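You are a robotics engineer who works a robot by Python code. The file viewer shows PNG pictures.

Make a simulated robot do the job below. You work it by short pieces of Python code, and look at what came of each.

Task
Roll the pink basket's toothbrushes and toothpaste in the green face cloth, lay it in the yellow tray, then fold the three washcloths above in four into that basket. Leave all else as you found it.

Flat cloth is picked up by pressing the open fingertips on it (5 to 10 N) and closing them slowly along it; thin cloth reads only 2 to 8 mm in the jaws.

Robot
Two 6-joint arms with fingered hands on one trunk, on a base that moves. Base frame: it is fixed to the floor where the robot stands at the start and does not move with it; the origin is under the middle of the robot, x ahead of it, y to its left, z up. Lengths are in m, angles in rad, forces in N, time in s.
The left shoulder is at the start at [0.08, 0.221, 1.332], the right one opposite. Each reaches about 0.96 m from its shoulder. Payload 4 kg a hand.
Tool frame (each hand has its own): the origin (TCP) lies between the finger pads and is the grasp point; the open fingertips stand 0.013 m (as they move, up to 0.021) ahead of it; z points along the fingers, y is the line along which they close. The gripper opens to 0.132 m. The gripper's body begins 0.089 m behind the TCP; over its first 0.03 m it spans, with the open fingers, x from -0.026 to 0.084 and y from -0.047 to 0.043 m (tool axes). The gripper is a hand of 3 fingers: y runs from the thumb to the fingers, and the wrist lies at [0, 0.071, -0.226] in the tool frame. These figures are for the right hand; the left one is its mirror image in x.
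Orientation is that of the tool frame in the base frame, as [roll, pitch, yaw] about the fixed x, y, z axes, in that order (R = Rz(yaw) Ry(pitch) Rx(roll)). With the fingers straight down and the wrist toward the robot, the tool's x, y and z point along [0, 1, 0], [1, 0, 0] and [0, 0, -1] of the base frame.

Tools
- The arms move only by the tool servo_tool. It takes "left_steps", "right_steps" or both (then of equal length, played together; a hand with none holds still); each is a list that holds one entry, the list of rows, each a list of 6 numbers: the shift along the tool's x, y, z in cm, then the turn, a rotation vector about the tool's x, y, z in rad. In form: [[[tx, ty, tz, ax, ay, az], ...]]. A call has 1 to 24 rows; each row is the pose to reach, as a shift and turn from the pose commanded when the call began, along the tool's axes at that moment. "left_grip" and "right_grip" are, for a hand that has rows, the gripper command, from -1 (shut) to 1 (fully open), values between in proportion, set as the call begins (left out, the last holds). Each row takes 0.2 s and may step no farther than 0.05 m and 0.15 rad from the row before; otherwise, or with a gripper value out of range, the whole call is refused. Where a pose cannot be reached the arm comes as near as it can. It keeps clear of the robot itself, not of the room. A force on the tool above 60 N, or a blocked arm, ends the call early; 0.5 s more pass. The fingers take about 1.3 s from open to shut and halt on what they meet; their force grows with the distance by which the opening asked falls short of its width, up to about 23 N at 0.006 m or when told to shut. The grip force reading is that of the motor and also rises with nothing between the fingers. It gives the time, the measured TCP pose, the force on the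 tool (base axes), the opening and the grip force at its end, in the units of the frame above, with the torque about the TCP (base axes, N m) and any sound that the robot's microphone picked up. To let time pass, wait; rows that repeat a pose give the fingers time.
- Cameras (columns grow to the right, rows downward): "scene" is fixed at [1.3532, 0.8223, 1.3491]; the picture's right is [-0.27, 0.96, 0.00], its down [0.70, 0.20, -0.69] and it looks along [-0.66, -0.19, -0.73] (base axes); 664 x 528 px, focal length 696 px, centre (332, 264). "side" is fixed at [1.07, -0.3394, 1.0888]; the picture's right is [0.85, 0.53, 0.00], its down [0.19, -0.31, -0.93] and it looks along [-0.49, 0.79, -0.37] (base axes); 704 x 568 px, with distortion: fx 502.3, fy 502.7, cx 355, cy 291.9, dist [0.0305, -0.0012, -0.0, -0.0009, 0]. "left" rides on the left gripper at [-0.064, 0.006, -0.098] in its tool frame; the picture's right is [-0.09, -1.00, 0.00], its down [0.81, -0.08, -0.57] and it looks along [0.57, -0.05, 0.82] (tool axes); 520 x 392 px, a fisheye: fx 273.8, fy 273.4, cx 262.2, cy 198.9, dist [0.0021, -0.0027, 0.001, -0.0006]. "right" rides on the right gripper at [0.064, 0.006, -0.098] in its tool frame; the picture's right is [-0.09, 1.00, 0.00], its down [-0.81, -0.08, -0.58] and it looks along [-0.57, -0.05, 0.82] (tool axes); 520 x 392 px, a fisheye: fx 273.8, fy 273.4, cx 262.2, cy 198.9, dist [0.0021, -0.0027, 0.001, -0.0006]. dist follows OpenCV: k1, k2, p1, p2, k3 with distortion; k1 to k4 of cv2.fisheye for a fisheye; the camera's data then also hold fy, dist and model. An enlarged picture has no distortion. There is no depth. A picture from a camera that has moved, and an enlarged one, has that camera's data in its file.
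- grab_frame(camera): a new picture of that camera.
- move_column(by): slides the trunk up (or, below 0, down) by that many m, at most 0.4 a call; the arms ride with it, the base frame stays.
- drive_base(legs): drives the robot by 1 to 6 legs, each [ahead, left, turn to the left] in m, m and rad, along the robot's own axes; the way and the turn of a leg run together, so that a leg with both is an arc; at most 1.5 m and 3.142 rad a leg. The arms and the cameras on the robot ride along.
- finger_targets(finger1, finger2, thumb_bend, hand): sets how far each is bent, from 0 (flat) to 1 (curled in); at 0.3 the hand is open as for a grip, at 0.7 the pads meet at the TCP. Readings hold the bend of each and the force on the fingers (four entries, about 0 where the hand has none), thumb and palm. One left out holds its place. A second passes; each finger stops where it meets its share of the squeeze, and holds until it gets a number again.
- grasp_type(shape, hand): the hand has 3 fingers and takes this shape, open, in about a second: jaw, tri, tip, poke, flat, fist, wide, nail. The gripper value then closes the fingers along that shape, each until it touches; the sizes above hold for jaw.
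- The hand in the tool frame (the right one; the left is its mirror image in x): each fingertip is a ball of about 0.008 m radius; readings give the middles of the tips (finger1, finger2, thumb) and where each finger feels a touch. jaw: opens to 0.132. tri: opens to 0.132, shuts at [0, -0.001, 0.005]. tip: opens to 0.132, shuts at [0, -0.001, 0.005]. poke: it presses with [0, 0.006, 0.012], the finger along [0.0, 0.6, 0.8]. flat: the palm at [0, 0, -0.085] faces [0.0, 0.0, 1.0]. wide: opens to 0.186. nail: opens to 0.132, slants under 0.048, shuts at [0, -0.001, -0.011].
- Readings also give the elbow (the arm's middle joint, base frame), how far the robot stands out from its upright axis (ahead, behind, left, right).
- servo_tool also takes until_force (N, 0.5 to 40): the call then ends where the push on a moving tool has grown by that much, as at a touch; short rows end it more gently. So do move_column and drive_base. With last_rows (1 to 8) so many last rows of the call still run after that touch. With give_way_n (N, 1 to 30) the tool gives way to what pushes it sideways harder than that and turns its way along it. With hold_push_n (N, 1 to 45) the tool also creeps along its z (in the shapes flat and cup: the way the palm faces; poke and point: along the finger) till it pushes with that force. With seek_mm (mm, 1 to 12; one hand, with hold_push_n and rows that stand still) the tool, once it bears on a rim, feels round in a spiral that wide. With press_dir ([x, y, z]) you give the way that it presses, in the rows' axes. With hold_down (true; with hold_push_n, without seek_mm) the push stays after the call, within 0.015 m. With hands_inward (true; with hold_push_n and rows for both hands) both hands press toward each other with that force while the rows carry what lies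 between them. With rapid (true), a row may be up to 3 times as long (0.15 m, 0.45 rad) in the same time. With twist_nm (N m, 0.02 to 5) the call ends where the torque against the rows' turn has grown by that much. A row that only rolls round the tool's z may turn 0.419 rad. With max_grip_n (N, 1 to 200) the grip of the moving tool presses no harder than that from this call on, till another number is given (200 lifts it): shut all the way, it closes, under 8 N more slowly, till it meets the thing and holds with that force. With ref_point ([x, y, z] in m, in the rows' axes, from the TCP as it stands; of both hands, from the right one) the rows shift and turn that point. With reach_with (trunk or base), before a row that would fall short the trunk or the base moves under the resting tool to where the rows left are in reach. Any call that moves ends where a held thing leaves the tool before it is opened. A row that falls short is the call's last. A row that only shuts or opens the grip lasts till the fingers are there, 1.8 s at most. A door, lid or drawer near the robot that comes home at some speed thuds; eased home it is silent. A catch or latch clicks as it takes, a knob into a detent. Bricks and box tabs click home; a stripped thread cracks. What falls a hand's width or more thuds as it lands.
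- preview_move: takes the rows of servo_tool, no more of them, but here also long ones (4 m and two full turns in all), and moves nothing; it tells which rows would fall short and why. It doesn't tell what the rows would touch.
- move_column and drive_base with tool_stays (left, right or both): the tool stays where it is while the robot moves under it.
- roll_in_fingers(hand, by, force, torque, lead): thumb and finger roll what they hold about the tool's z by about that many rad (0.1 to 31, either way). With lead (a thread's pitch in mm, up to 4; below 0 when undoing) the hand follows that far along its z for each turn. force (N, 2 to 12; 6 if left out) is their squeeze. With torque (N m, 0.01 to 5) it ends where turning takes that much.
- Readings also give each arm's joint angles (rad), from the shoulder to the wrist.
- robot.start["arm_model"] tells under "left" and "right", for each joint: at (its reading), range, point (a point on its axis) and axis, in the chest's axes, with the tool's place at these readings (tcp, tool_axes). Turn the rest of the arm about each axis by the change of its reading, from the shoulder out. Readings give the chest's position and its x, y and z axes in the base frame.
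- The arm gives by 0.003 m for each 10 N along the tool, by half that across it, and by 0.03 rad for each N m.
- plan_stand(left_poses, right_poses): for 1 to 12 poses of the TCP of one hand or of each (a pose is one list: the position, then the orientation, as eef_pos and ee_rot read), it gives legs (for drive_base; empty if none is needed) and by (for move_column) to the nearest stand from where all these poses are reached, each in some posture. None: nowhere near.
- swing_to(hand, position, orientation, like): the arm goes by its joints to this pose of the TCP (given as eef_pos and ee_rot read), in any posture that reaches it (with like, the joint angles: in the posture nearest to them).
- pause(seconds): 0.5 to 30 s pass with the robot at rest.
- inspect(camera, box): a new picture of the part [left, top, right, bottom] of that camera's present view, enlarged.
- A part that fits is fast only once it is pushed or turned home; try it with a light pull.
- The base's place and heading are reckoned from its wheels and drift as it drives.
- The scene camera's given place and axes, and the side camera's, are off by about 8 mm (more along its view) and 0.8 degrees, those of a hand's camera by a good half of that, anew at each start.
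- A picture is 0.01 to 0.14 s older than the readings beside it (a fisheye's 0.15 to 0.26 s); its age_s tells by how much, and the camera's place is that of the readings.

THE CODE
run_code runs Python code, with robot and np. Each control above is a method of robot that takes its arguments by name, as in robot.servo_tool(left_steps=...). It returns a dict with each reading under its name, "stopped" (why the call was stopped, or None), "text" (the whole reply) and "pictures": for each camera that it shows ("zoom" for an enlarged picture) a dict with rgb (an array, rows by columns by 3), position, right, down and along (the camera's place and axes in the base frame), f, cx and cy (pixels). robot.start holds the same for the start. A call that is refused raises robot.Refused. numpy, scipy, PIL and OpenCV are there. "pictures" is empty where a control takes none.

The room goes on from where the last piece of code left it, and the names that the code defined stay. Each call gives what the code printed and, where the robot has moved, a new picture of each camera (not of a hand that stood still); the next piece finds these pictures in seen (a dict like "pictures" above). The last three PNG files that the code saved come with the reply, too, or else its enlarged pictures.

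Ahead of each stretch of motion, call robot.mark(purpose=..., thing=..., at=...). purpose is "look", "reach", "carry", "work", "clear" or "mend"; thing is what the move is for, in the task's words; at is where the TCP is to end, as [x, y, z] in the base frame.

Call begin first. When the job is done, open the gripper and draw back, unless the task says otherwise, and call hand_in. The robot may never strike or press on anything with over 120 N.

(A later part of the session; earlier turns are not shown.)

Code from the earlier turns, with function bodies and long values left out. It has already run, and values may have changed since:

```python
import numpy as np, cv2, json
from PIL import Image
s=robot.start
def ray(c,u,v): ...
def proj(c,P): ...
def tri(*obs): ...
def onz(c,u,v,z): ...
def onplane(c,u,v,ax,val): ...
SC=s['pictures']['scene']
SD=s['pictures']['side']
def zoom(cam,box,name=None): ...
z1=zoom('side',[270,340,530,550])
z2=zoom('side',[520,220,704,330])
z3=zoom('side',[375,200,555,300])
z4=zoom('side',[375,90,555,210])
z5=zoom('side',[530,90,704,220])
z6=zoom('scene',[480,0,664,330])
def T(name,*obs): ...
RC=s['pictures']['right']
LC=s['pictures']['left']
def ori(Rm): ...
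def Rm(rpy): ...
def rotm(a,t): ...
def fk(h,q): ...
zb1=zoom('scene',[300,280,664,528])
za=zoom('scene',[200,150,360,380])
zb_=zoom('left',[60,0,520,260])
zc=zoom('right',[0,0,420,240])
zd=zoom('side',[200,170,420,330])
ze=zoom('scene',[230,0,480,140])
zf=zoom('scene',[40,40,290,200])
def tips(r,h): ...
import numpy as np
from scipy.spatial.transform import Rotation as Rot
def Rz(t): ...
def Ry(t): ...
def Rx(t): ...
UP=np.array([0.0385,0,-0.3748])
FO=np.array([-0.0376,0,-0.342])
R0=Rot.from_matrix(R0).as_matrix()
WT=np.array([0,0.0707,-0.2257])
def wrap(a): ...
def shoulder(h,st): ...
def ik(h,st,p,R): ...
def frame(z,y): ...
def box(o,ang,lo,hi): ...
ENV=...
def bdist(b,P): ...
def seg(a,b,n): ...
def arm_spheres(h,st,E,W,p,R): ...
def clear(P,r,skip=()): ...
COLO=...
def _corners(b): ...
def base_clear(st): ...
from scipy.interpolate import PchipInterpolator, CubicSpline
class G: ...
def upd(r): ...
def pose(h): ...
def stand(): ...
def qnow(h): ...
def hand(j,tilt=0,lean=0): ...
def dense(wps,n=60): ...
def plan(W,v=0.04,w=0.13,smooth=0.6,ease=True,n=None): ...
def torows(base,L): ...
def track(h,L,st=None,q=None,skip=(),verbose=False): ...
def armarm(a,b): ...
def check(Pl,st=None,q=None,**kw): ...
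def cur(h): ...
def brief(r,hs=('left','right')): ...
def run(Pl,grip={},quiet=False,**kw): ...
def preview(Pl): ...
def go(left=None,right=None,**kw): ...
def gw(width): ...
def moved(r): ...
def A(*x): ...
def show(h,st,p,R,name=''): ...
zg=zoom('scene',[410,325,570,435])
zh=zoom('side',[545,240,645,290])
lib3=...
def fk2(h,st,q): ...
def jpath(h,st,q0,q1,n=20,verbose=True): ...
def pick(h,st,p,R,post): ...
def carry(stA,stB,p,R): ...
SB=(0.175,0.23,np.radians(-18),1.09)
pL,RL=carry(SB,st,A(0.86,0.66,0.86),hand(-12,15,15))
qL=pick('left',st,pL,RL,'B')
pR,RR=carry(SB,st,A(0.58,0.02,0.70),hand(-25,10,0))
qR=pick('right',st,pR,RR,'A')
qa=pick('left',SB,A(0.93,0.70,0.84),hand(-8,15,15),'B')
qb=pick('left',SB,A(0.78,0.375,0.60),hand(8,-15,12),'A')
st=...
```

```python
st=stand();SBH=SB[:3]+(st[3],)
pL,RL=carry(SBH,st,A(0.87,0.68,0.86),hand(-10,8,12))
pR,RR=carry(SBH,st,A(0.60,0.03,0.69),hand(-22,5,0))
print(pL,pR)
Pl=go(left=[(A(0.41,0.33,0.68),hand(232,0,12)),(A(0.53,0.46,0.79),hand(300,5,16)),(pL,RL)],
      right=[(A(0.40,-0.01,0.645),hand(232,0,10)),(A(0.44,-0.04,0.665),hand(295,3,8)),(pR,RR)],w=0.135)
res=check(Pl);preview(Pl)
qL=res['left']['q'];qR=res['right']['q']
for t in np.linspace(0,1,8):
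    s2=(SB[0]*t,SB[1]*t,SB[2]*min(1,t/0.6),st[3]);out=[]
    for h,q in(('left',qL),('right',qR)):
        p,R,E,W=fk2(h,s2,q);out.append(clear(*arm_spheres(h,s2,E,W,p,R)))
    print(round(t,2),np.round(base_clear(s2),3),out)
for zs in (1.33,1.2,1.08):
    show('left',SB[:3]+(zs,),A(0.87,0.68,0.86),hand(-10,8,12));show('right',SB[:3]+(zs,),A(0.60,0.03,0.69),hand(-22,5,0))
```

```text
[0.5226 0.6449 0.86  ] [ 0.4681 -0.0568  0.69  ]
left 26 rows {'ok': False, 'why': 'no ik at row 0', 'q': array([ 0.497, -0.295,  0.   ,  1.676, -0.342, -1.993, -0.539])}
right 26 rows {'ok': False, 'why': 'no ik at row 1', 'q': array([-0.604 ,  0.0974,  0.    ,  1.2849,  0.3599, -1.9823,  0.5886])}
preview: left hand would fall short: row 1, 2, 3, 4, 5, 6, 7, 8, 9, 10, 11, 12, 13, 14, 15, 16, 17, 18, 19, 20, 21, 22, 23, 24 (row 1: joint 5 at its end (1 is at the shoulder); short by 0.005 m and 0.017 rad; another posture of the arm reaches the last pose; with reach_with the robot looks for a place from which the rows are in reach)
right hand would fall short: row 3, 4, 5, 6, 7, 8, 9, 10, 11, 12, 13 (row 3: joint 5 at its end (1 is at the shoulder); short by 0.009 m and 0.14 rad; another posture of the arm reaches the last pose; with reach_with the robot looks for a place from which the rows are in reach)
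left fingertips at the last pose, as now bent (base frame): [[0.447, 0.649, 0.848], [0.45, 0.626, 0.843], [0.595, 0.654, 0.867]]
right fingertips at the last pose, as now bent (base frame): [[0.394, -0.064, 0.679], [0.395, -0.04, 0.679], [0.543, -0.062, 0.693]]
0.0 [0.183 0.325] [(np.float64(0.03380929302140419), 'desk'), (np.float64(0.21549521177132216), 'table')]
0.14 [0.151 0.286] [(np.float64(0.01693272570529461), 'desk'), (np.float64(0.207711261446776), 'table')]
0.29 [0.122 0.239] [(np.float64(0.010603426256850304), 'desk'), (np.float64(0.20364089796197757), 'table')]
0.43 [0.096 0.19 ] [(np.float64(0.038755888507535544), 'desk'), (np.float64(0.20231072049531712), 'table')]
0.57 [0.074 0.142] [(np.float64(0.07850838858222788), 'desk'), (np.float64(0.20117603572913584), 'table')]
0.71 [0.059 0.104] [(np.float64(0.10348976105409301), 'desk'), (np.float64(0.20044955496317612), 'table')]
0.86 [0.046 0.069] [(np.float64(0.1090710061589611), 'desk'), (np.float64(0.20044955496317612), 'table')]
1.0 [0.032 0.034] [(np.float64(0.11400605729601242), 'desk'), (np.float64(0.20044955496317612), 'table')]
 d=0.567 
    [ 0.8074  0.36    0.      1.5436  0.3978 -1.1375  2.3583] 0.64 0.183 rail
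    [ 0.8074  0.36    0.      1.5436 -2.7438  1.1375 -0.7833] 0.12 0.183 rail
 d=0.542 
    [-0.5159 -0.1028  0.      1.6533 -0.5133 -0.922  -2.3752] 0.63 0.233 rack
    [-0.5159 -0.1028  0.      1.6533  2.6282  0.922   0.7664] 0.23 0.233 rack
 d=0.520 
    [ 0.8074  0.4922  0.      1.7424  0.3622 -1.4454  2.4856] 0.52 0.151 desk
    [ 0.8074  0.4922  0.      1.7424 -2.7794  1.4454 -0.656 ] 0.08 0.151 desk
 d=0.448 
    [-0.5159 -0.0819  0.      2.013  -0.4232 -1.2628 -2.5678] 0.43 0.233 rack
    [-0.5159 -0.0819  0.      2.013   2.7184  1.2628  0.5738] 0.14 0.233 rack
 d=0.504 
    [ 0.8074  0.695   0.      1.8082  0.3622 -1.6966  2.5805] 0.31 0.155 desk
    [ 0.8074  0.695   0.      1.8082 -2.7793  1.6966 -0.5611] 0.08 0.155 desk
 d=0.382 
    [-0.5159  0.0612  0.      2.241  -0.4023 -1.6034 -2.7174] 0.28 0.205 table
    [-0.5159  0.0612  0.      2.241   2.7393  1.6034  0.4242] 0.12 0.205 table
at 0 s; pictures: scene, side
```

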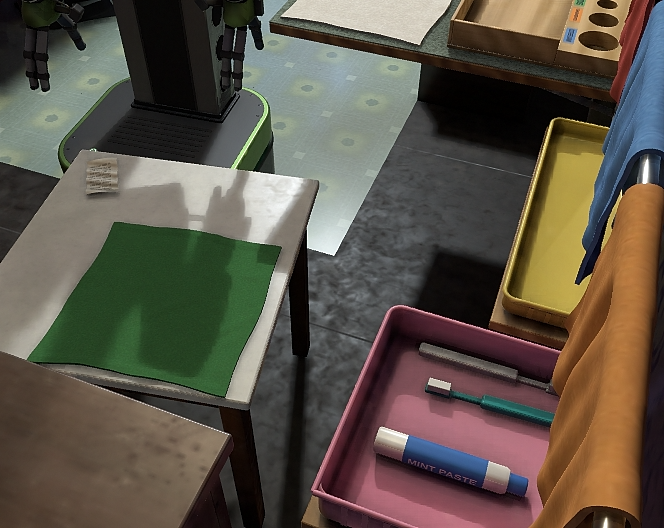

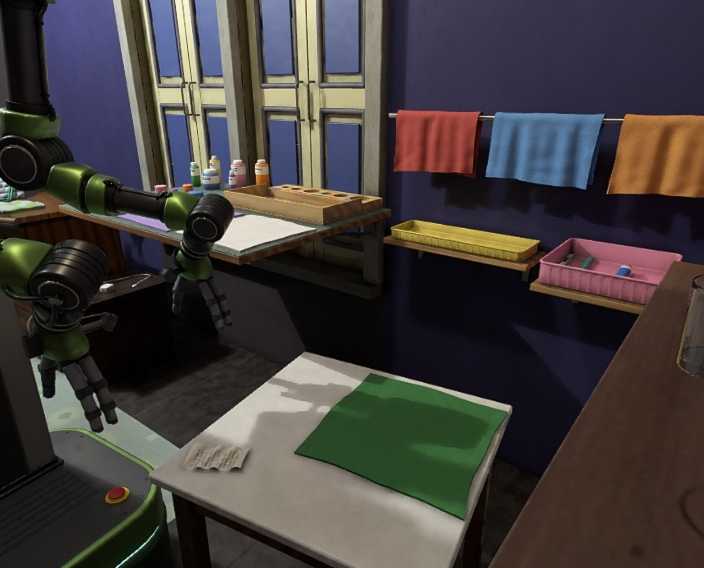

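```python
lib3+=r'''
def solve3(h,st,q,p):
    q=q.copy();ix=[0,1,3]
    for _ in range(40):
        p0=fk2(h,st,q)[0];e=p-p0
        if np.linalg.norm(e)<1e-5: break
        J=np.zeros((3,3))
        for k,i in enumerate(ix):
            q2=q.copy();q2[i]+=1e-5;J[:,k]=(fk2(h,st,q2)[0]-p0)/1e-5
        d=np.linalg.solve(J.T@J+1e-5*np.eye(3),J.T@e);q[ix]+=d*min(1,0.2/np.abs(d).max())
    return q
def wpath(h,pts,Rg,post='A',st=None,start=None,q0=None,n=12,win=(0,1),bump=(0,0,0),qg=None):
    """waypoints (start excluded): TCP along the smoothed polyline, wrist joints blended"""
    st=st or stand();p0,R0_=start or cur(h)
    if q0 is None:
        sol=ik(h,st,p0,R0_);q0=min(sol,key=lambda x:np.abs(x[0]-qnow(h)).max())[0] if sol else qnow(h)
    pts=np.array([p0]+[np.array(p,float) for p in pts])
    if qg is None: qg=pick(h,st,pts[-1],Rg,post)
    if qg is None: raise Exception('goal out of reach')
    d=np.r_[0,np.cumsum(np.linalg.norm(np.diff(pts,axis=0),axis=1))];d/=d[-1]
    f=PchipInterpolator(d,pts) if len(pts)>2 else (lambda t: pts[0]*(1-t)+pts[1]*t)
    out=[];q=q0.copy()
    for t in np.linspace(0,1,n+1)[1:]:
        u=np.clip((t-win[0])/(win[1]-win[0]),0,1)
        q[4:]=q0[4:]*(1-u)+qg[4:]*u+np.array(bump)*np.sin(np.pi*t)
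        q=solve3(h,st,q,f(t));p,R,_,_=fk2(h,st,q);out.append((p,R))
    out[-1]=(pts[-1],Rg);return out
'''
open('lib3.py','w').write(lib3);exec(lib3)
pL,RL=carry(SBH,st,A(0.87,0.68,0.88),hand(-10,8,12))
Pl=go(left=wpath('left',[A(0.42,0.34,0.68),A(0.52,0.47,0.79),pL],RL),right=wpath('right',[pR],RR),w=0.135)
res=check(Pl);preview(Pl)
qL=res['left']['q'];qR=res['right']['q']
for t in np.linspace(0,1,8):
    s2=(SB[0]*t,SB[1]*t,SB[2]*min(1,t/0.6),st[3]);out=[]
    for h,q in(('left',qL),('right',qR)):
        p,R,E,W=fk2(h,s2,q);out.append(clear(*arm_spheres(h,s2,E,W,p,R)))
    print(round(t,2),np.round(base_clear(s2),3),out)
```

```text
left 30 rows {'ok': np.True_, 'clear': (0.038, 'desk', 0), 'margin': 0.03, 'jump': 0.13, 'q': array([ 0.8074,  0.3715,  0.    ,  1.5781,  0.3901, -1.18  ,  2.3776])}
right 30 rows {'ok': np.True_, 'clear': (0.219, 'table', 0), 'margin': 0.063, 'jump': 0.14, 'q': array([-0.5159, -0.1019,  0.    ,  1.6444, -0.5163, -0.9151, -2.3703])}
 arm-arm 0.169
preview: every row is in reach
left fingertips at the last pose, as now bent (base frame): [[0.447, 0.649, 0.868], [0.45, 0.626, 0.863], [0.595, 0.654, 0.887]]
right fingertips at the last pose, as now bent (base frame): [[0.394, -0.064, 0.679], [0.395, -0.04, 0.679], [0.543, -0.062, 0.693]]
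0.0 [0.183 0.325] [(np.float64(0.16731666795165948), 'desk'), (np.float64(0.2740884451895062), 'table')]
0.14 [0.151 0.286] [(np.float64(0.16064882058910654), 'desk'), (np.float64(0.275054281638794), 'table')]
0.29 [0.122 0.239] [(np.float64(0.15622767992521094), 'desk'), (np.float64(0.2631471149850113), 'rack')]
0.43 [0.096 0.19 ] [(np.float64(0.15767259360411404), 'desk'), (np.float64(0.2498181636761439), 'rack')]
0.57 [0.074 0.142] [(np.float64(0.1690742757890184), 'desk'), (np.float64(0.23916065460851638), 'rack')]
0.71 [0.059 0.104] [(np.float64(0.17974125688923304), 'desk'), (np.float64(0.23125408628218208), 'rack')]
0.86 [0.046 0.069] [(np.float64(0.19037492887794322), 'desk'), (np.float64(0.2290939288227724), 'rack')]
1.0 [0.032 0.034] [(np.float64(0.17863912172634605), 'rail'), (np.float64(0.23311477328770602), 'rack')]
at 0 s; pictures: scene, side
```

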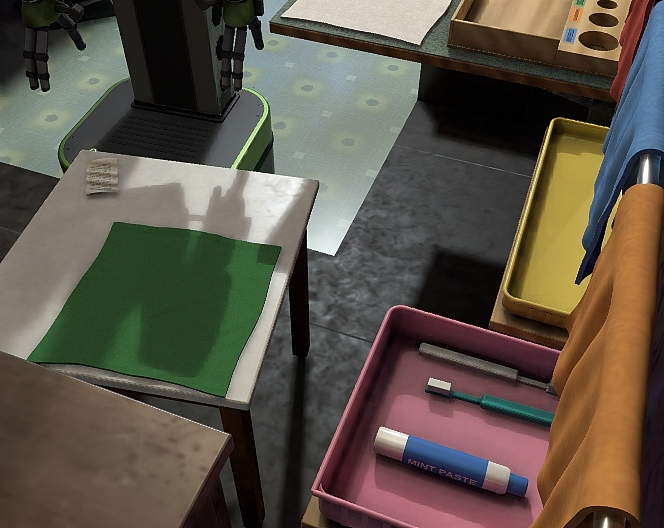

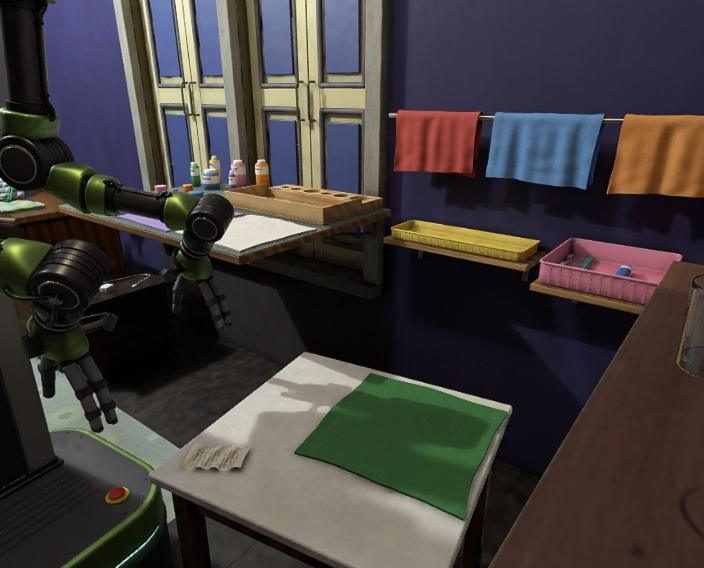

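```python
robot.mark(purpose='reach',thing="pink basket's toothbrushes",at=[0.87,0.68,0.88])
Pl=go(left=wpath('left',[A(0.42,0.34,0.68),A(0.52,0.47,0.79),pL],RL),right=wpath('right',[pR],RR),w=0.135,n=24)
r=run(Pl,grip={'left':gw(0.034),'right':gw(0.05)},rapid=True)
def leg(to,frm=None):
    x,y,th=frm or G.r['robot x, y, heading'];d=(Rz(-th)@A(to[0]-x,to[1]-y,0))[:2];a=to[2]-th
    if abs(a)>1e-3:
        Vm=np.array([[np.sin(a),-(1-np.cos(a))],[1-np.cos(a),np.sin(a)]])/a;d=np.linalg.solve(Vm,d)
    return [float(d[0]),float(d[1]),float(a)]
if not r['stopped']:
    lg=leg((0.125,0.165,SB[2]));print(lg)
    r=moved(robot.drive_base(legs=[lg]))
```

```text
left miss [-0.0027 -0.0007  0.0005] 0.005
  right miss [-0.0005  0.001   0.0003] 0.004
t 6.0 stopped: None chest [0.0018, 0.0019, 1.3322]
  left [0.5199, 0.6442, 0.8805] F [-0.1, 0.6, 0.1] w 0.0346 g 0.1 q [0.815, 0.368, 0.0, 1.592, 0.396, -1.187, 2.375]
  right [0.4676, -0.0558, 0.6903] F [-0.1, 0.8, 0.5] w 0.0493 g 0.1 q [-0.522, -0.098, 0.0, 1.646, -0.518, -0.92, -2.368]
  | left joints allow a turn about the tool's z of: [1.396, -0.524]
  | right joints allow a turn about the tool's z of: [1.92, -0.349]
[0.09876315072508887, 0.18438757492704058, -0.3161592653589793]
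t 8.4 stopped: None chest [0.1282, 0.1669, 1.3318]
  left [0.8184, 0.6217, 0.8806] F [0.9, 0.2, 1.1] w 0.0346 g 0.0 q [0.815, 0.368, 0.0, 1.592, 0.396, -1.187, 2.375]
  right [0.5532, -0.0316, 0.6892] F [0.7, 0.9, 0.1] w 0.0493 g 0.0 q [-0.52, -0.099, 0.0, 1.646, -0.518, -0.92, -2.368]
[0.1237, 0.1646, -0.312]
at 8 s; pictures: scene, right, left, side
```

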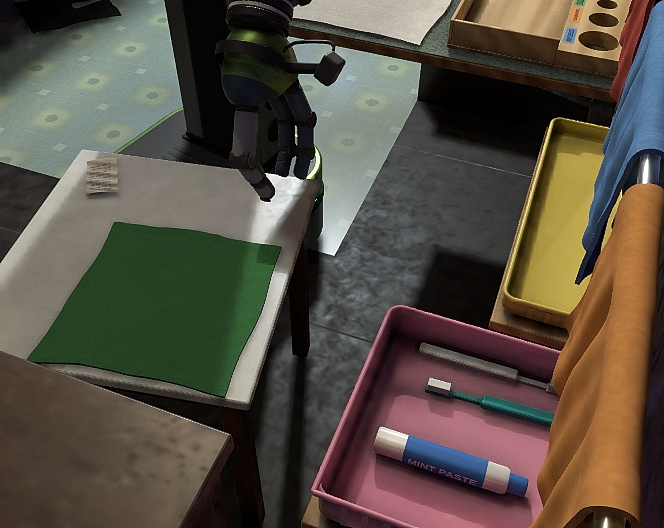

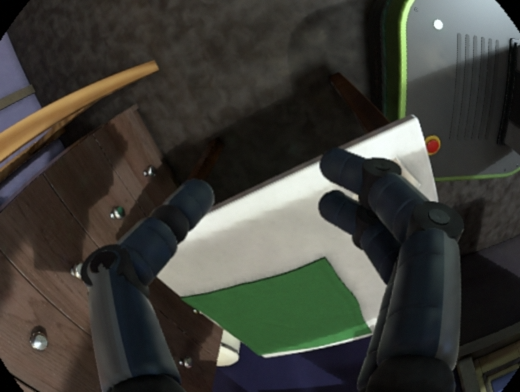

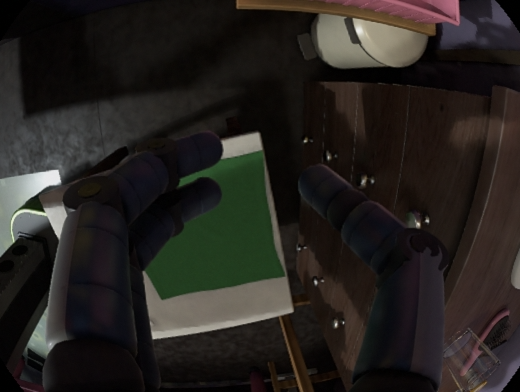

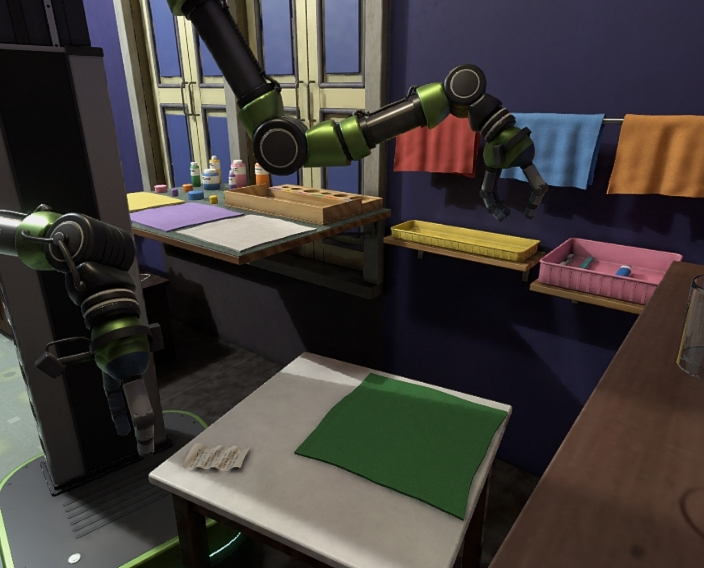

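```python
r1=G.r;P1=dict(seen)
zk=zoom('side',[460,130,570,230]);zl=zoom('scene',[200,20,360,220]);zm=zoom('side',[20,300,220,480])
for t in tips(r1,'left'): print(t,proj(zk,t),proj(zl,t))
for t in tips(r1,'right'): print(t,proj(zm,t))
print(r1['left_bend'],r1['left_fingertips'])
```

```text
[0.7966 0.639  0.8747] [267.6226 464.18  ] [406.4376 398.3992]
[0.794  0.6161 0.8687] [237.7832 493.4265] [355.7394 396.4586]
[0.8443 0.6178 0.8805] [394.1736 475.404 ] [318.0739 452.4254]
[ 0.518  -0.0312  0.6812] [352.2947 402.6777]
[ 0.5277 -0.0086  0.6812] [414.3623 382.2587]
[ 0.5851 -0.0444  0.6886] [426.9135 461.0408]
[0.6, 0.6, 0.59] [[-0.0118, 0.0254, 0.0049], [0.0119, 0.0243, 0.0062], [-0.0005, -0.0259, 0.004]]
at 8 s; pictures: 044_zoom.png, 045_zoom.png, 046_zoom.png
```

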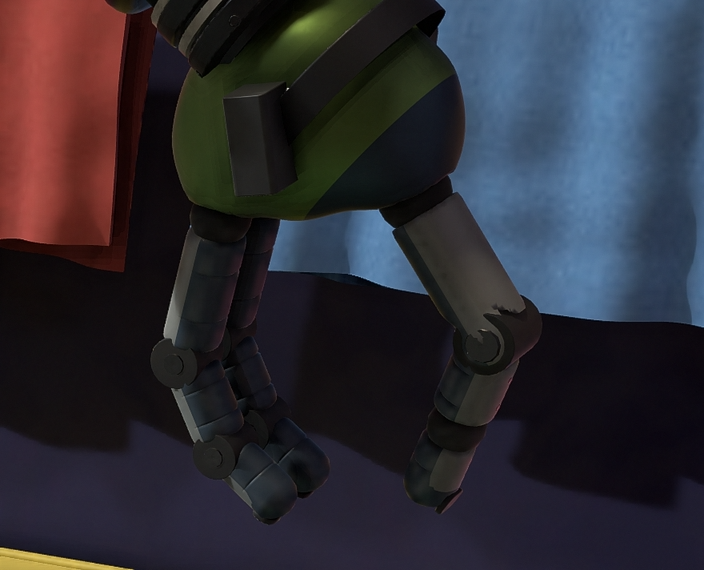

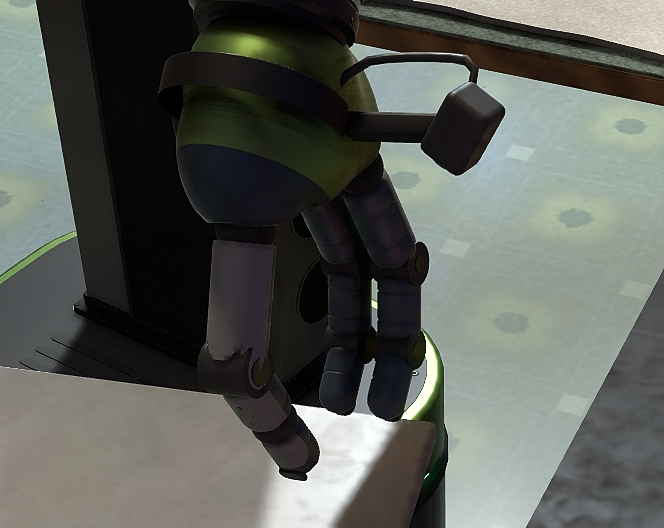

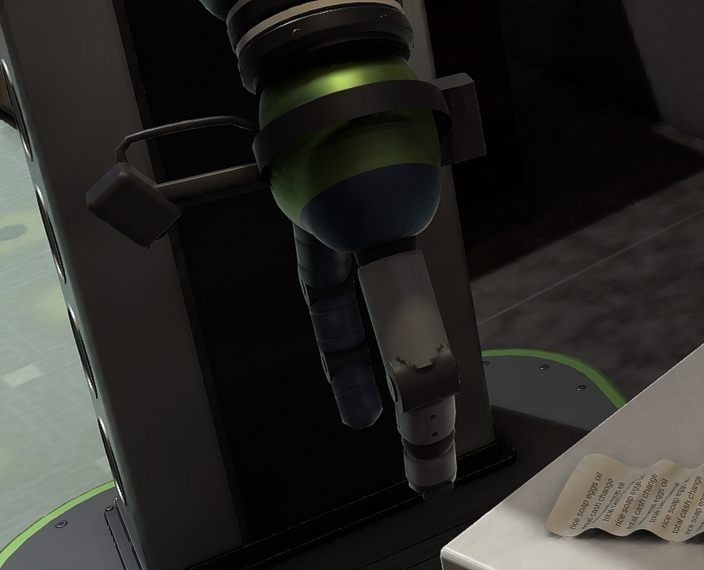

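```python
from scipy.optimize import least_squares
lib4=r'''
OBS=[]   # (camname, camdata, stand id, target, u, v, sigma); target: name or known 3D point (reading frame)
CAL={k:np.zeros(6) for k in('scene','side','left','right')};OFF={0:np.zeros(3)};G.sid=0;PT={};SP={0:np.zeros(2)}
def strip(c): return {k:v for k,v in c.items() if k!='rgb'}
def ob(name,c,target,u,v,sig=0.002,sid=None): OBS.append((name,strip(c),G.sid if sid is None else sid,target,u,v,sig))
def r2w(P,o,sid):
    c=np.r_[SP[sid],0];return c+Rz(o[2])@(np.array(P)-c)+np.r_[o[:2],0]
def w2r(P,sid=None):
    sid=G.sid if sid is None else sid;o=OFF[sid];c=np.r_[SP[sid],0];return c+Rz(-o[2])@(np.array(P)-np.r_[o[:2],0]-c)
HC={'left':np.array([[-0.0925,-0.9957,0],[0.8144,-0.0757,-0.5755],[0.573,-0.0532,0.8178]]).T,'right':np.array([[-0.0925,0.9957,0],[-0.8144,-0.0757,-0.5755],[-0.573,-0.0532,0.8178]]).T}
def camw(name,c,cal,o,sid):
    Rc=np.column_stack([c['right'],c['down'],c['along']]);p=np.array(c['position'],float)
    if name in('scene','side'):
        Rc=Rot.from_rotvec(cal[3:]).as_matrix()@Rc;p=p+cal[:3]
    else:
        Rt=c['Rt'];Rc=Rt@Rot.from_rotvec(cal[3:]).as_matrix()@Rt.T@Rc;p=p+Rt@cal[:3]
        p=r2w(p,o,sid);Rc=Rz(o[2])@Rc
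    d=dict(c);d.update(position=p,right=Rc[:,0],down=Rc[:,1],along=Rc[:,2]);return d
def cc(name,c,sid=None):
    """calibrated camera, in the reading frame of the present stand"""
    sid=G.sid if sid is None else sid
    if name in('left','right') and 'Rt' not in c: c['Rt']=pose(name)[1]
    d=camw(name,c,CAL[name],OFF[sid],sid);Rr=Rz(-OFF[G.sid][2])
    d.update(position=w2r(d['position']),right=Rr@d['right'],down=Rr@d['down'],along=Rr@d['along']);return d
def newstand():
    k=max(OFF)+1;o=OFF[G.sid];b=np.array(G.r['robot x, y, heading'][:2])
    OFF[k]=np.r_[r2w(np.r_[b,0],o,G.sid)[:2]-b,o[2]];SP[k]=b;G.sid=k
def fit(verbose=True):
    names=sorted({o[3] for o in OBS if isinstance(o[3],str)});sids=[k for k in sorted(OFF) if k>0];cams=list(CAL)
    for n in names:
        if n not in PT: PT[n]=tri(*[(camw(o[0],o[1],CAL[o[0]],OFF[o[2]],o[2]),o[4],o[5]) for o in OBS if isinstance(o[3],str) and o[3]==n])[0]
    x0=np.concatenate([CAL[c] for c in cams]+[OFF[k] for k in sids]+[PT[n] for n in names])
    dirs=[]
    for o in OBS:
        Rc=np.column_stack([o[1]['right'],o[1]['down'],o[1]['along']]);dirs.append(np.linalg.solve(Rc,ray(o[1],o[4],o[5])[1]))
    def un(x):
        C={c:x[6*i:6*i+6] for i,c in enumerate(cams)};O={0:np.zeros(3)};O.update({k:x[24+3*i:27+3*i] for i,k in enumerate(sids)})
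        b=24+3*len(sids);return C,O,{n:x[b+3*i:b+3*i+3] for i,n in enumerate(names)}
    def f(x,raw=False):
        C,O,P=un(x);res=[];E=[]
        for o,dc in zip(OBS,dirs):
            c=camw(o[0],o[1],C[o[0]],O[o[2]],o[2]);X=P[o[3]] if isinstance(o[3],str) else r2w(o[3],O[o[2]],o[2])
            d=c['right']*dc[0]+c['down']*dc[1]+c['along']*dc[2];d/=np.linalg.norm(d);v=X-c['position'];e=v-d*(v@d);res.append(e/o[6]);E.append(np.linalg.norm(e))
        if raw: return E
        for c in cams:
            k=1 if c in('scene','side') else 0.55
            res.append(C[c]/np.r_[[0.008*k]*3,[0.01*k]*3])
        for k in sids: res.append((O[k]-O[k-1])/np.array([0.005,0.005,0.008]))
        return np.concatenate(res)
    sol=least_squares(f,x0,loss='soft_l1',x_scale=0.01);C,O,P=un(sol.x)
    CAL.update(C);OFF.update(O);PT.update(P)
    E=f(sol.x,True)
    if verbose:
        for c in cams: print(c,C[c])
        print('off',{k:v.round(4).tolist() for k,v in O.items()});print('err mm',np.round(np.array(E)*1000,1))
def zoom(cam,box):
    z=robot.inspect(camera=cam,box=[int(b) for b in box])['pictures']['zoom'];z['name']=cam;z['sid']=G.sid
    if cam in('left','right'): z['Rt']=pose(cam)[1]
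    return z
def grab(cam):
    z=robot.grab_frame(camera=cam)['pictures'][cam];z['name']=cam;z['sid']=G.sid
    if cam in('left','right'): z['Rt']=pose(cam)[1]
    return z
def K(z): return cc(z['name'],z,z.get('sid'))
def tz(z,u,v,h): return onz(K(z),u,v,h)
def TT(name,*obs):
    P,e=tri(*[(K(z),u,v) for z,u,v in obs]);print(name,P,round(e,4));return P
'''
open('lib4.py','w').write(lib4);exec(lib4)
for z in (SC,z6,zb1,za,ze,zf,zg,zl): z['name']='scene'
for z in (SD,z1,z2,z3,z4,z5,zd,zh,zk,zm): z['name']='side'
for z,h in ((LC,'left'),(zb_,'left'),(RC,'right'),(zc,'right')): z['name']=h;z['Rt']=Rm(s[h+'_ee_rot']);z['sid']=0
zn=zoom('scene',[0,130,340,430])
tl,tr=tips(s,'left'),tips(s,'right')
for t,uv in ((tl[0],(492,176)),(tl[1],(526,179)),(tl[2],(583,68)),(tr[0],(14,181)),(tr[2],(111,70))): ob('scene',zf,t,*uv)
for t,uv in ((tl[0],(62,531)),(tl[1],(89,518))): ob('side',zd,t,*uv)
for n,a,b in (('gNR',(201,161),(67,307)),('gNL',(495,205),(272,92)),('gFL',(396,468),(643,197)),('gFR',(47,404),(524,484))): ob('scene',zn,n,*a,0.001);ob('side',z1,n,*b,0.001)
for n,a,b in (('desk',(124,309),(105,58)),('pad1',(128,287),(135,43)),('pad2',(372,216),(505,119)),('org',(393,205),(578,124))): ob('side',zd,n,*a);ob('scene',ze,n,*b)
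ob('scene',z6,'yshelf',388,523);ob('side',z3,'yshelf',590,347)
ob('left',zb_,'estop',240,137);ob('right',zc,'estop',280,225);ob('side',SD,'estop',117,492)
newstand()
tl,tr=tips(r1,'left'),tips(r1,'right')
for t,uv in zip(tl,((303,468),(270,496),(432,480))): ob('side',zk,t,*uv,0.0015)
for t,uv in zip(tl,((387,399),(339,394),(299,456))): ob('scene',zl,t,*uv,0.0015)
for t,uv in ((tr[0],(361,407)),(tr[2],(431,472))): ob('side',zm,t,*uv)
L1c=grab('left');R1c=grab('right')
for t,uv in zip(tl,((205,150),(205,193),(315,181))): ob('left',L1c,t,*uv,0.0015)
for t,uv in zip(tr,((337,167),(334,206),(196,197))): ob('right',R1c,t,*uv,0.0015)
for n,uv in (('gFL',(263,151)),('gFR',(283,277)),('gNR',(161,298))): ob('left',L1c,n,*uv)
for n,uv in (('gNR',(325,257)),('gFR',(181,297))): ob('right',R1c,n,*uv)
fit();print(PT)
zo=zoom('right',[300,0,520,220]);zp=zoom('side',[0,200,300,568])
```

```text
scene [-0.005   0.0045  0.0009  0.0052 -0.0016  0.0002]
side [-0.0125  0.0036 -0.0029  0.0021 -0.0012  0.0005]
left [-0.     -0.0011 -0.0027 -0.01    0.     -0.0122]
right [ 0.0071 -0.0013 -0.0022  0.0018 -0.0038 -0.0041]
off {0: [0.0, 0.0, 0.0], 1: [-0.0007, 0.001, -0.0007]}
err mm [3.3 1.1 0.  1.2 2.  0.6 1.1 0.6 0.2 0.2 0.2 0.4 0.1 0.3 0.3 1.7 1.7 0.7 0.7 0.2 0.2 0.1 0.1 3.5 3.6 0.9 0.9 0.1 0.9 0.3 0.9 0.8 1.5 0.8 1.2 2.2 1.  0.6 1.4
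 2.1 0.1 0.7 1.5 2.3 1.9 0.7 0.5]
{'desk': array([0.2916, 0.4195, 0.758 ]), 'estop': array([0.1568, 0.1337, 0.2747]), 'gFL': array([0.8706, 0.5384, 0.5033]), 'gFR': array([0.8927, 0.2348, 0.5045]), 'gNL': array([0.5675, 0.5208, 0.5048]), 'gNR': array([0.5905, 0.2182, 0.5044]), 'org': array([0.2965, 0.7297, 0.7645]), 'pad1': array([0.2803, 0.4367, 0.7663]), 'pad2': array([0.3068, 0.6858, 0.7662]), 'yshelf': array([0.7992, 0.8736, 0.6972])}
at 8 s; pictures: 047_zoom.png, 050_zoom.png, 051_zoom.png
```

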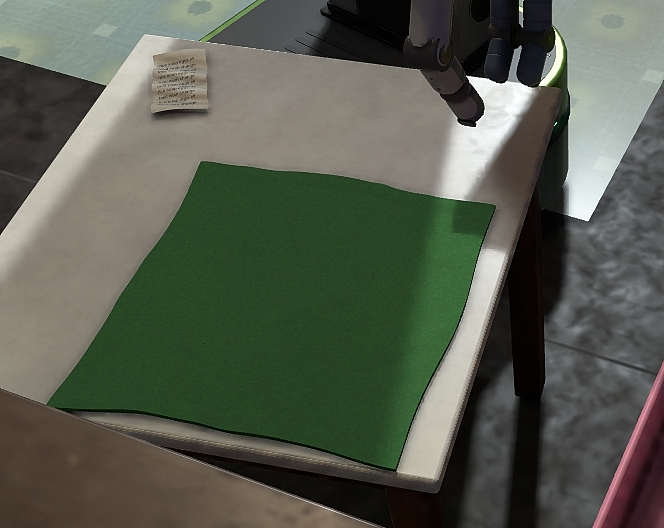

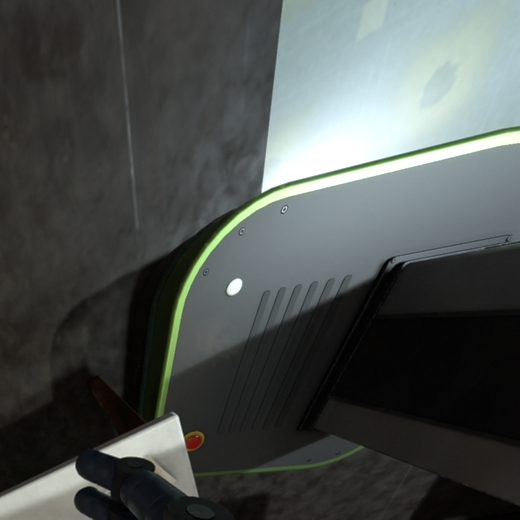

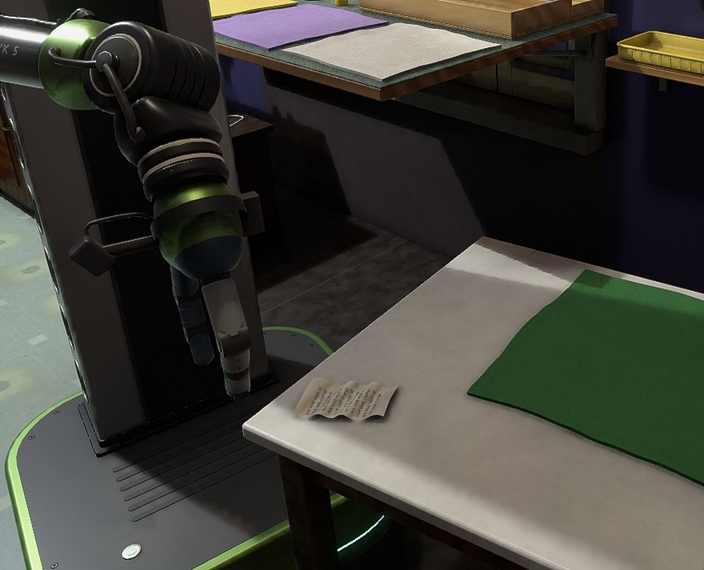

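```python
for z in (SC,z6,zb1,za,ze,zf,zg,SD,z1,z2,z3,z4,z5,zd,zh): z['sid']=0
print('table top'); 
for z,u,v in ((zn,143,35),(zn,561,88),(zn,437,484),(zp,243,425),(zp,483,237),(zo,175,412),(z1,95,35),(z1,656,181)): print(tz(z,u,v,0.5))
print('legs')
for z,u,v in ((zo,97,376),(zo,89,384),(za,361,470),(za,391,474),(za,400,462),(zb_,149,273),(zb_,132,152),(zb_,131,138),(zc,402,232),(zc,387,12)): print(tz(z,u,v,0))
print('skirt',[tz(zo,u,v,0.08) for u,v in ((140,400),(148,340),(160,290))],[tz(zo,u,v,0.265) for u,v in ((156,400),(172,310),(195,255))])
print('basket')
for z,u,v in ((z2,79,232),(z2,200,143),(z2,625,210),(z2,300,272),(zb1,172,124),(zb1,160,137),(zb1,22,460),(zb1,190,124),(zb1,470,208),(zb1,200,524)): print(tz(z,u,v,0.748))
TT('grey neck start',(zg,447,252),(zh,152,268));TT('grey head top front',(zg,590,262),(zh,160,221))
TT('tube cap',(zb1,415,452),(z2,420,250))
for n,z,u,v,h in [('grey end',zg,48,122,0.712),('grey neck',zg,440,236,0.712),('teal handle start',zg,305,337,0.712),('teal',zg,595,418,0.712),('teal end',zh,328,227,0.712),('teal head',zg,80,270,0.718),('tube tail',zb1,140,368,0.714),('tube shoulder',zb1,380,440,0.714)]: print(n,tz(z,u,v,h))
TT('blue top right',(z6,640,238),(z5,304,118));TT('orange top left',(z6,638,294),(z5,392,120));TT('blue bottom right',(z6,524,455),(z5,231,424))
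```

```text
table top
[0.4186 0.053  0.5   ]
[0.3767 0.53   0.5   ]
[0.8738 0.5741 0.5   ]
[0.4173 0.0537 0.5   ]
[0.3782 0.5272 0.5   ]
[0.4173 0.0466 0.5   ]
[0.3776 0.529  0.5   ]
[0.8724 0.5682 0.5   ]
legs
[0.4384 0.0786 0.    ]
[0.4667 0.0895 0.    ]
[0.4367 0.4783 0.    ]
[0.433  0.5096 0.    ]
[0.4159 0.5141 0.    ]
[0.3982 0.4795 0.    ]
[ 0.4393  0.1109 -0.    ]
[0.4395 0.0819 0.    ]
[0.4372 0.1162 0.    ]
[ 0.4054  0.4772 -0.    ]
skirt [array([0.3571, 0.1728, 0.08  ]), array([0.3116, 0.0378, 0.08  ]), array([ 0.2712, -0.0462,  0.08  ])] [array([0.3693, 0.1176, 0.265 ]), array([ 0.3211, -0.0222,  0.265 ]), array([ 0.2819, -0.0766,  0.265 ])]
basket
[0.8485 0.7685 0.748 ]
[0.8705 1.0048 0.748 ]
[1.1078 0.9815 0.748 ]
[0.9638 0.7602 0.748 ]
[0.8475 0.7606 0.748 ]
[0.8596 0.7557 0.748 ]
[1.0807 0.735  0.748 ]
[0.8444 0.7713 0.748 ]
[0.8617 0.941  0.748 ]
[1.0882 0.8268 0.748 ]
grey neck start [0.8805 0.9074 0.7132] 0.001
grey head top front [0.8763 0.9429 0.7189] 0.0
tube cap [1.0097 0.9272 0.722 ] 0.0009
grey end [0.8655 0.7987 0.712 ]
grey neck [0.8737 0.9055 0.712 ]
teal handle start [0.9147 0.8751 0.712 ]
teal [0.9184 0.9484 0.712 ]
teal end [0.9239 0.991  0.712 ]
teal head [0.9146 0.8158 0.718 ]
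tube tail [0.9963 0.7772 0.714 ]
tube shoulder [1.0026 0.9101 0.714 ]
blue top right [0.9034 0.9367 1.0459] 0.0006
orange top left [0.9452 0.9345 1.0462] 0.0011
blue bottom right [0.8936 0.9266 0.8855] 0.0013
at 8 s; pictures: none, as the robot has not moved
```

```python
lib5=r'''
ENV.update({'desk':box((0.294,0.419),WA,(-0.82,0,0.738),(0,0.62,0.77)),
 'organizer':box((0.298,0.73),WA,(-0.40,0,0.76),(0,0.27,0.815)),
 'table':box((0.418,0.051),TA,(0,0,0.43),(0.497,0.48,0.501)),
 'basket':box((0.845,0.756),WA,(0,0,0.67),(0.245,0.25,0.75)),
 'counter':box((1.08,0.672),WA,(0,-1.5,0),(0.6,0,0.82)),
 'trayshelf':box((0.388,0.908),WA,(0,0,0.68),(0.415,0.15,0.732)),
 'wall':box((0.83,1.012),WA,(-3,0,0),(3,0.3,3)),
 'rail':box((0.924,0.9356),WA,(-0.56,-0.012,1.024),(0.35,0.012,1.048))})
'''
open('lib5.py','w').write(lib5);exec(lib5)
robot.mark(purpose='reach',thing="pink basket's toothbrushes",at=[0.935,0.80,0.80])
r=moved(robot.drive_base(legs=[leg((0.174,0.229,SB[2]))]));newstand()
if not r['stopped']:
    r=moved(robot.move_column(by=-0.30,tool_stays='both'))
    Pl=go(left=[(A(0.935,0.80,0.805),hand(-5,0,14))]);res=check(Pl)
    if res['left']['ok'] and not r['stopped']: r=run(Pl,grip={'left':gw(0.056)})
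```

```text
t 13.6 stopped: stopped in leg 1: the robot was blocked (base on something outside, ahead, 0.26 m up); the commanded pose is now the measured one chest [0.1593, 0.2071, 1.3314]
  left [0.8509, 0.6584, 0.8792] F [0.2, 0.6, 0.3] w 0.0346 g 0.0 q [0.815, 0.368, 0.0, 1.592, 0.396, -1.189, 2.375]
  right [0.5844, 0.0081, 0.6901] F [0.1, 0.1, -0.3] w 0.0493 g 0.0 q [-0.52, -0.098, 0.0, 1.646, -0.518, -0.918, -2.368]
  | stops so far: 1
  | stopped in leg 1: the robot was blocked (base on something outside, ahead, 0.26 m up); the commanded pose is now the measured one
[0.1554, 0.2059, -0.312]
at 14 s; pictures: scene, right, left, side
```

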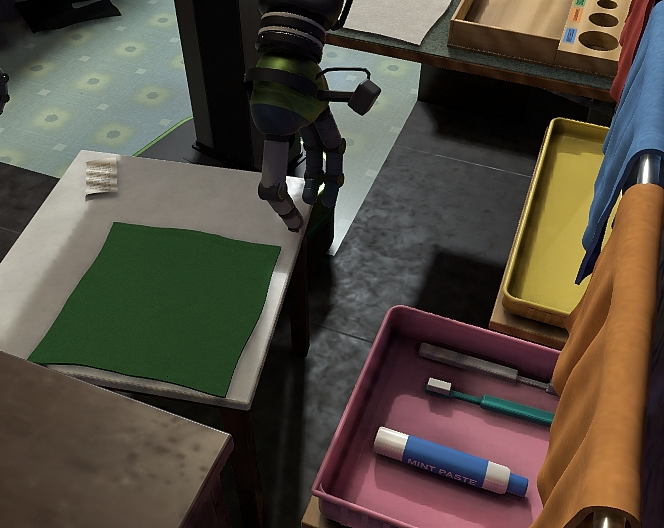

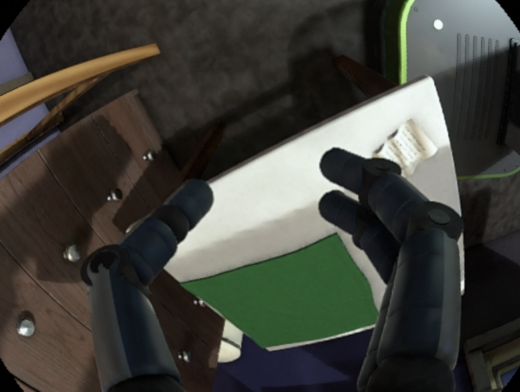

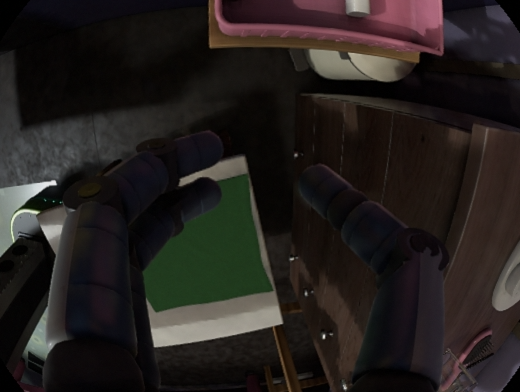

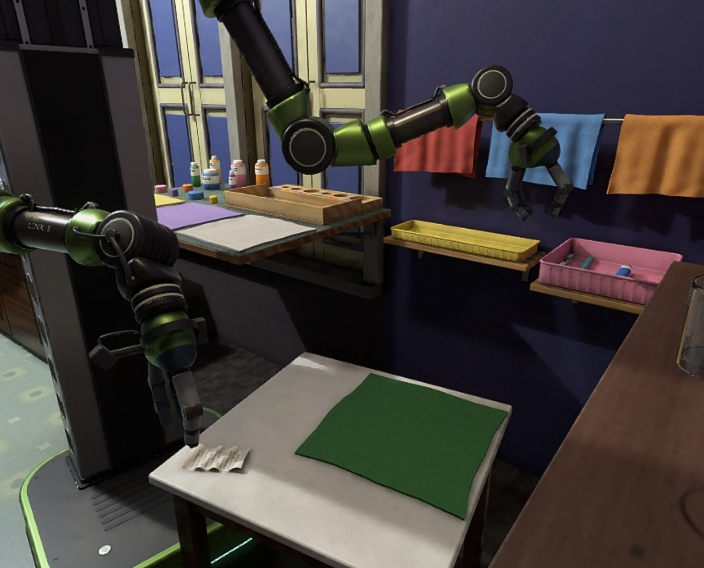

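```python
lib5+=r'''
def base_clear(st):
    B=Rz(st[2]);o=np.array([st[0],st[1],0])
    d1=min(bdist(ENV[k],o+np.array([0,0,0.15]))[0] for k in('legNL','legNR'))-0.29
    Pc=np.column_stack([COLO,np.full(len(COLO),0.76)])@B.T+o
    return round(float(d1),3),round(float(bdist(ENV['desk'],Pc).min()),3)
'''
open('lib5.py','w').write(lib5);exec(lib5)
print(G.r['stands out'],base_clear((0.1554,0.2059,-0.312)),base_clear((0.157,0.235,-0.312)))
zq=zoom('scene',[0,130,340,430])
print('table/cloth change',np.abs(zq['rgb'][440:500,380:450].astype(int)-zn['rgb'][440:500,380:450]).mean())
robot.mark(purpose='reach',thing="pink basket's toothbrushes",at=[0.935,0.80,0.80])
lg=leg((0.157,0.235,-0.312));lg[2]=0.0
r=moved(robot.drive_base(legs=[lg]))
if not r['stopped']:
    r=moved(robot.move_column(by=-0.32,tool_stays='both'))
    Pl=go(left=[(A(0.935,0.80,0.805),hand(-5,0,14))]);res=check(Pl)
    if res['left']['ok'] and not r['stopped']: r=run(Pl,grip={'left':gw(0.056)})
```

```text
[0.584, 0.29, 0.706, 0.315] (0.003, 0.06) (0.012, 0.031)
table/cloth change 23.63968253968254
t 15.3 stopped: None chest [0.1591, 0.2335, 1.3322]
  left [0.8502, 0.6848, 0.8804] F [0.9, 0.0, -0.9] w 0.0346 g 0.1 q [0.815, 0.368, 0.0, 1.592, 0.396, -1.187, 2.375]
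  right [0.5847, 0.0352, 0.6899] F [-0.5, -0.1, -0.1] w 0.0493 g 0.2 q [-0.52, -0.098, 0.0, 1.646, -0.518, -0.918, -2.368]
  | stops so far: 1
[0.1569, 0.2339, -0.31]
t 20.6 stopped: None chest [0.1586, 0.2338, 1.0137]
  left [0.8507, 0.6878, 0.8811] F [0.0, 0.1, -0.8] w 0.0346 g 0.1 q [0.815, 0.876, 0.0, 1.796, 0.382, -1.85, 2.641]
  right [0.585, 0.036, 0.6902] F [0.1, 1.8, -0.4] w 0.0493 g 0.0 q [-0.52, 0.199, 0.0, 2.321, -0.415, -1.801, -2.803]
  | stops so far: 1
[0.1569, 0.2339, -0.308]
left 6 rows {'ok': np.True_, 'clear': (0.109, 'rail', 5), 'margin': 0.197, 'jump': 0.16, 'q': array([ 0.8439,  1.0575,  0.    ,  1.1092,  0.2285, -1.4653,  2.4883])}
 arm-arm 0.297
  left miss [-0.0004 -0.0017 -0.0014] 0.006
t 22.3 stopped: None chest [0.1588, 0.2339, 1.0137]
  left [0.9346, 0.7983, 0.8036] F [-0.5, 0.4, -0.1] w 0.055 g 0.0 q [0.848, 1.054, 0.0, 1.122, 0.223, -1.477, 2.492]
  | left joints allow a turn about the tool's z of: [1.047, -0.524]
  | stops so far: 1
at 22 s; pictures: scene, right, left, side, 054_zoom.png
```

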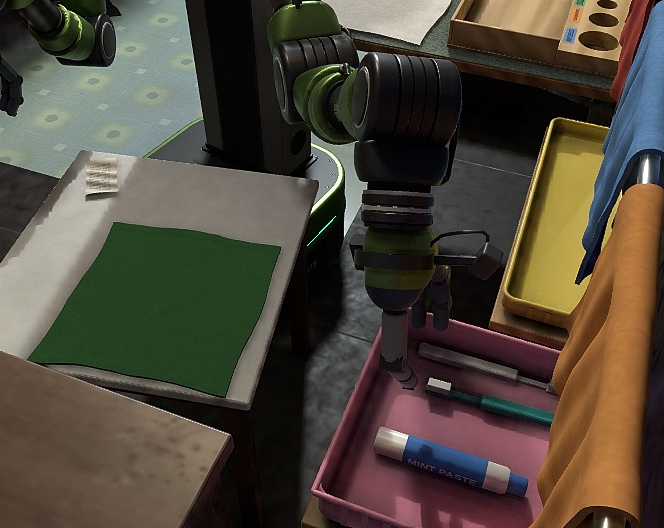

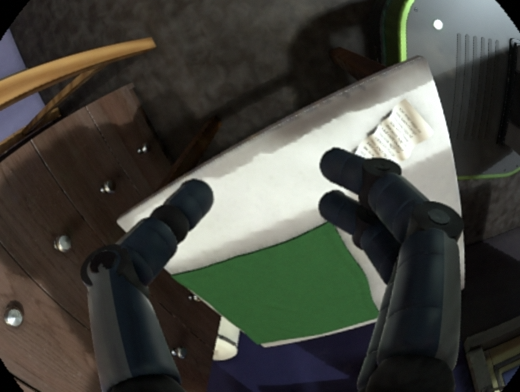

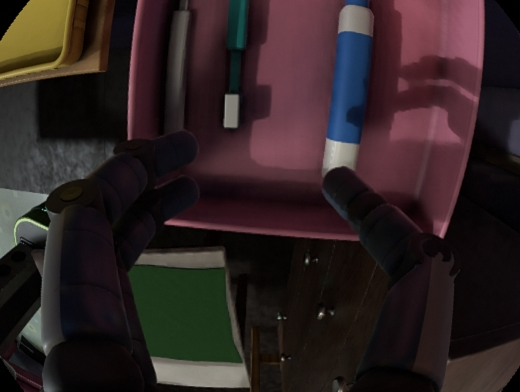

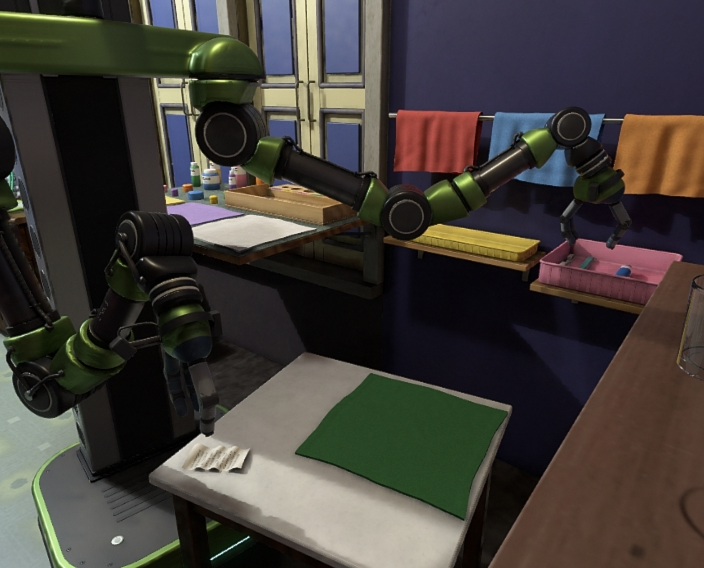

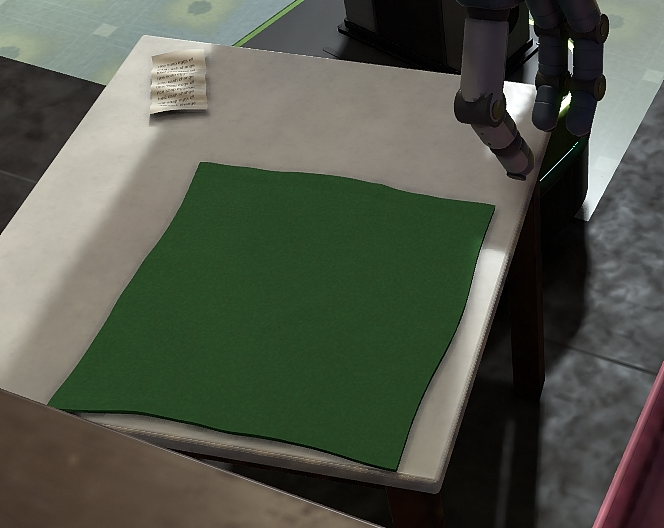

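```python
def bright(z,name,g=0.6,sc=1):
    a=(255*(z['rgb']/255.)**g).astype(np.uint8)
    if sc!=1: a=cv2.resize(a,None,fx=sc,fy=sc,interpolation=cv2.INTER_CUBIC)
    Image.fromarray(a).save(name)
r2=G.r
ya=zoom('left',[110,0,400,200]);yb=zoom('side',[540,200,650,290]);yc=zoom('scene',[350,270,480,410])
bright(ya,'a.png');bright(yb,'b.png');bright(yc,'c.png')
for t in tips(r2,'left'): print(t,proj(K(ya),t),proj(K(yb),t),proj(K(yc),t))
```

```text
[0.8998 0.8145 0.8017] [170.7192 375.9861] [219.0765 228.1956] [424.218  197.3857]
[0.8978 0.7906 0.7955] [175.4314 437.7819] [196.4102 260.9144] [335.0361 186.7277]
[0.9714 0.7969 0.7989] [379.9571 427.5949] [440.207 279.128] [304.5702 405.6106]
at 22 s; pictures: a.png, b.png, c.png
```

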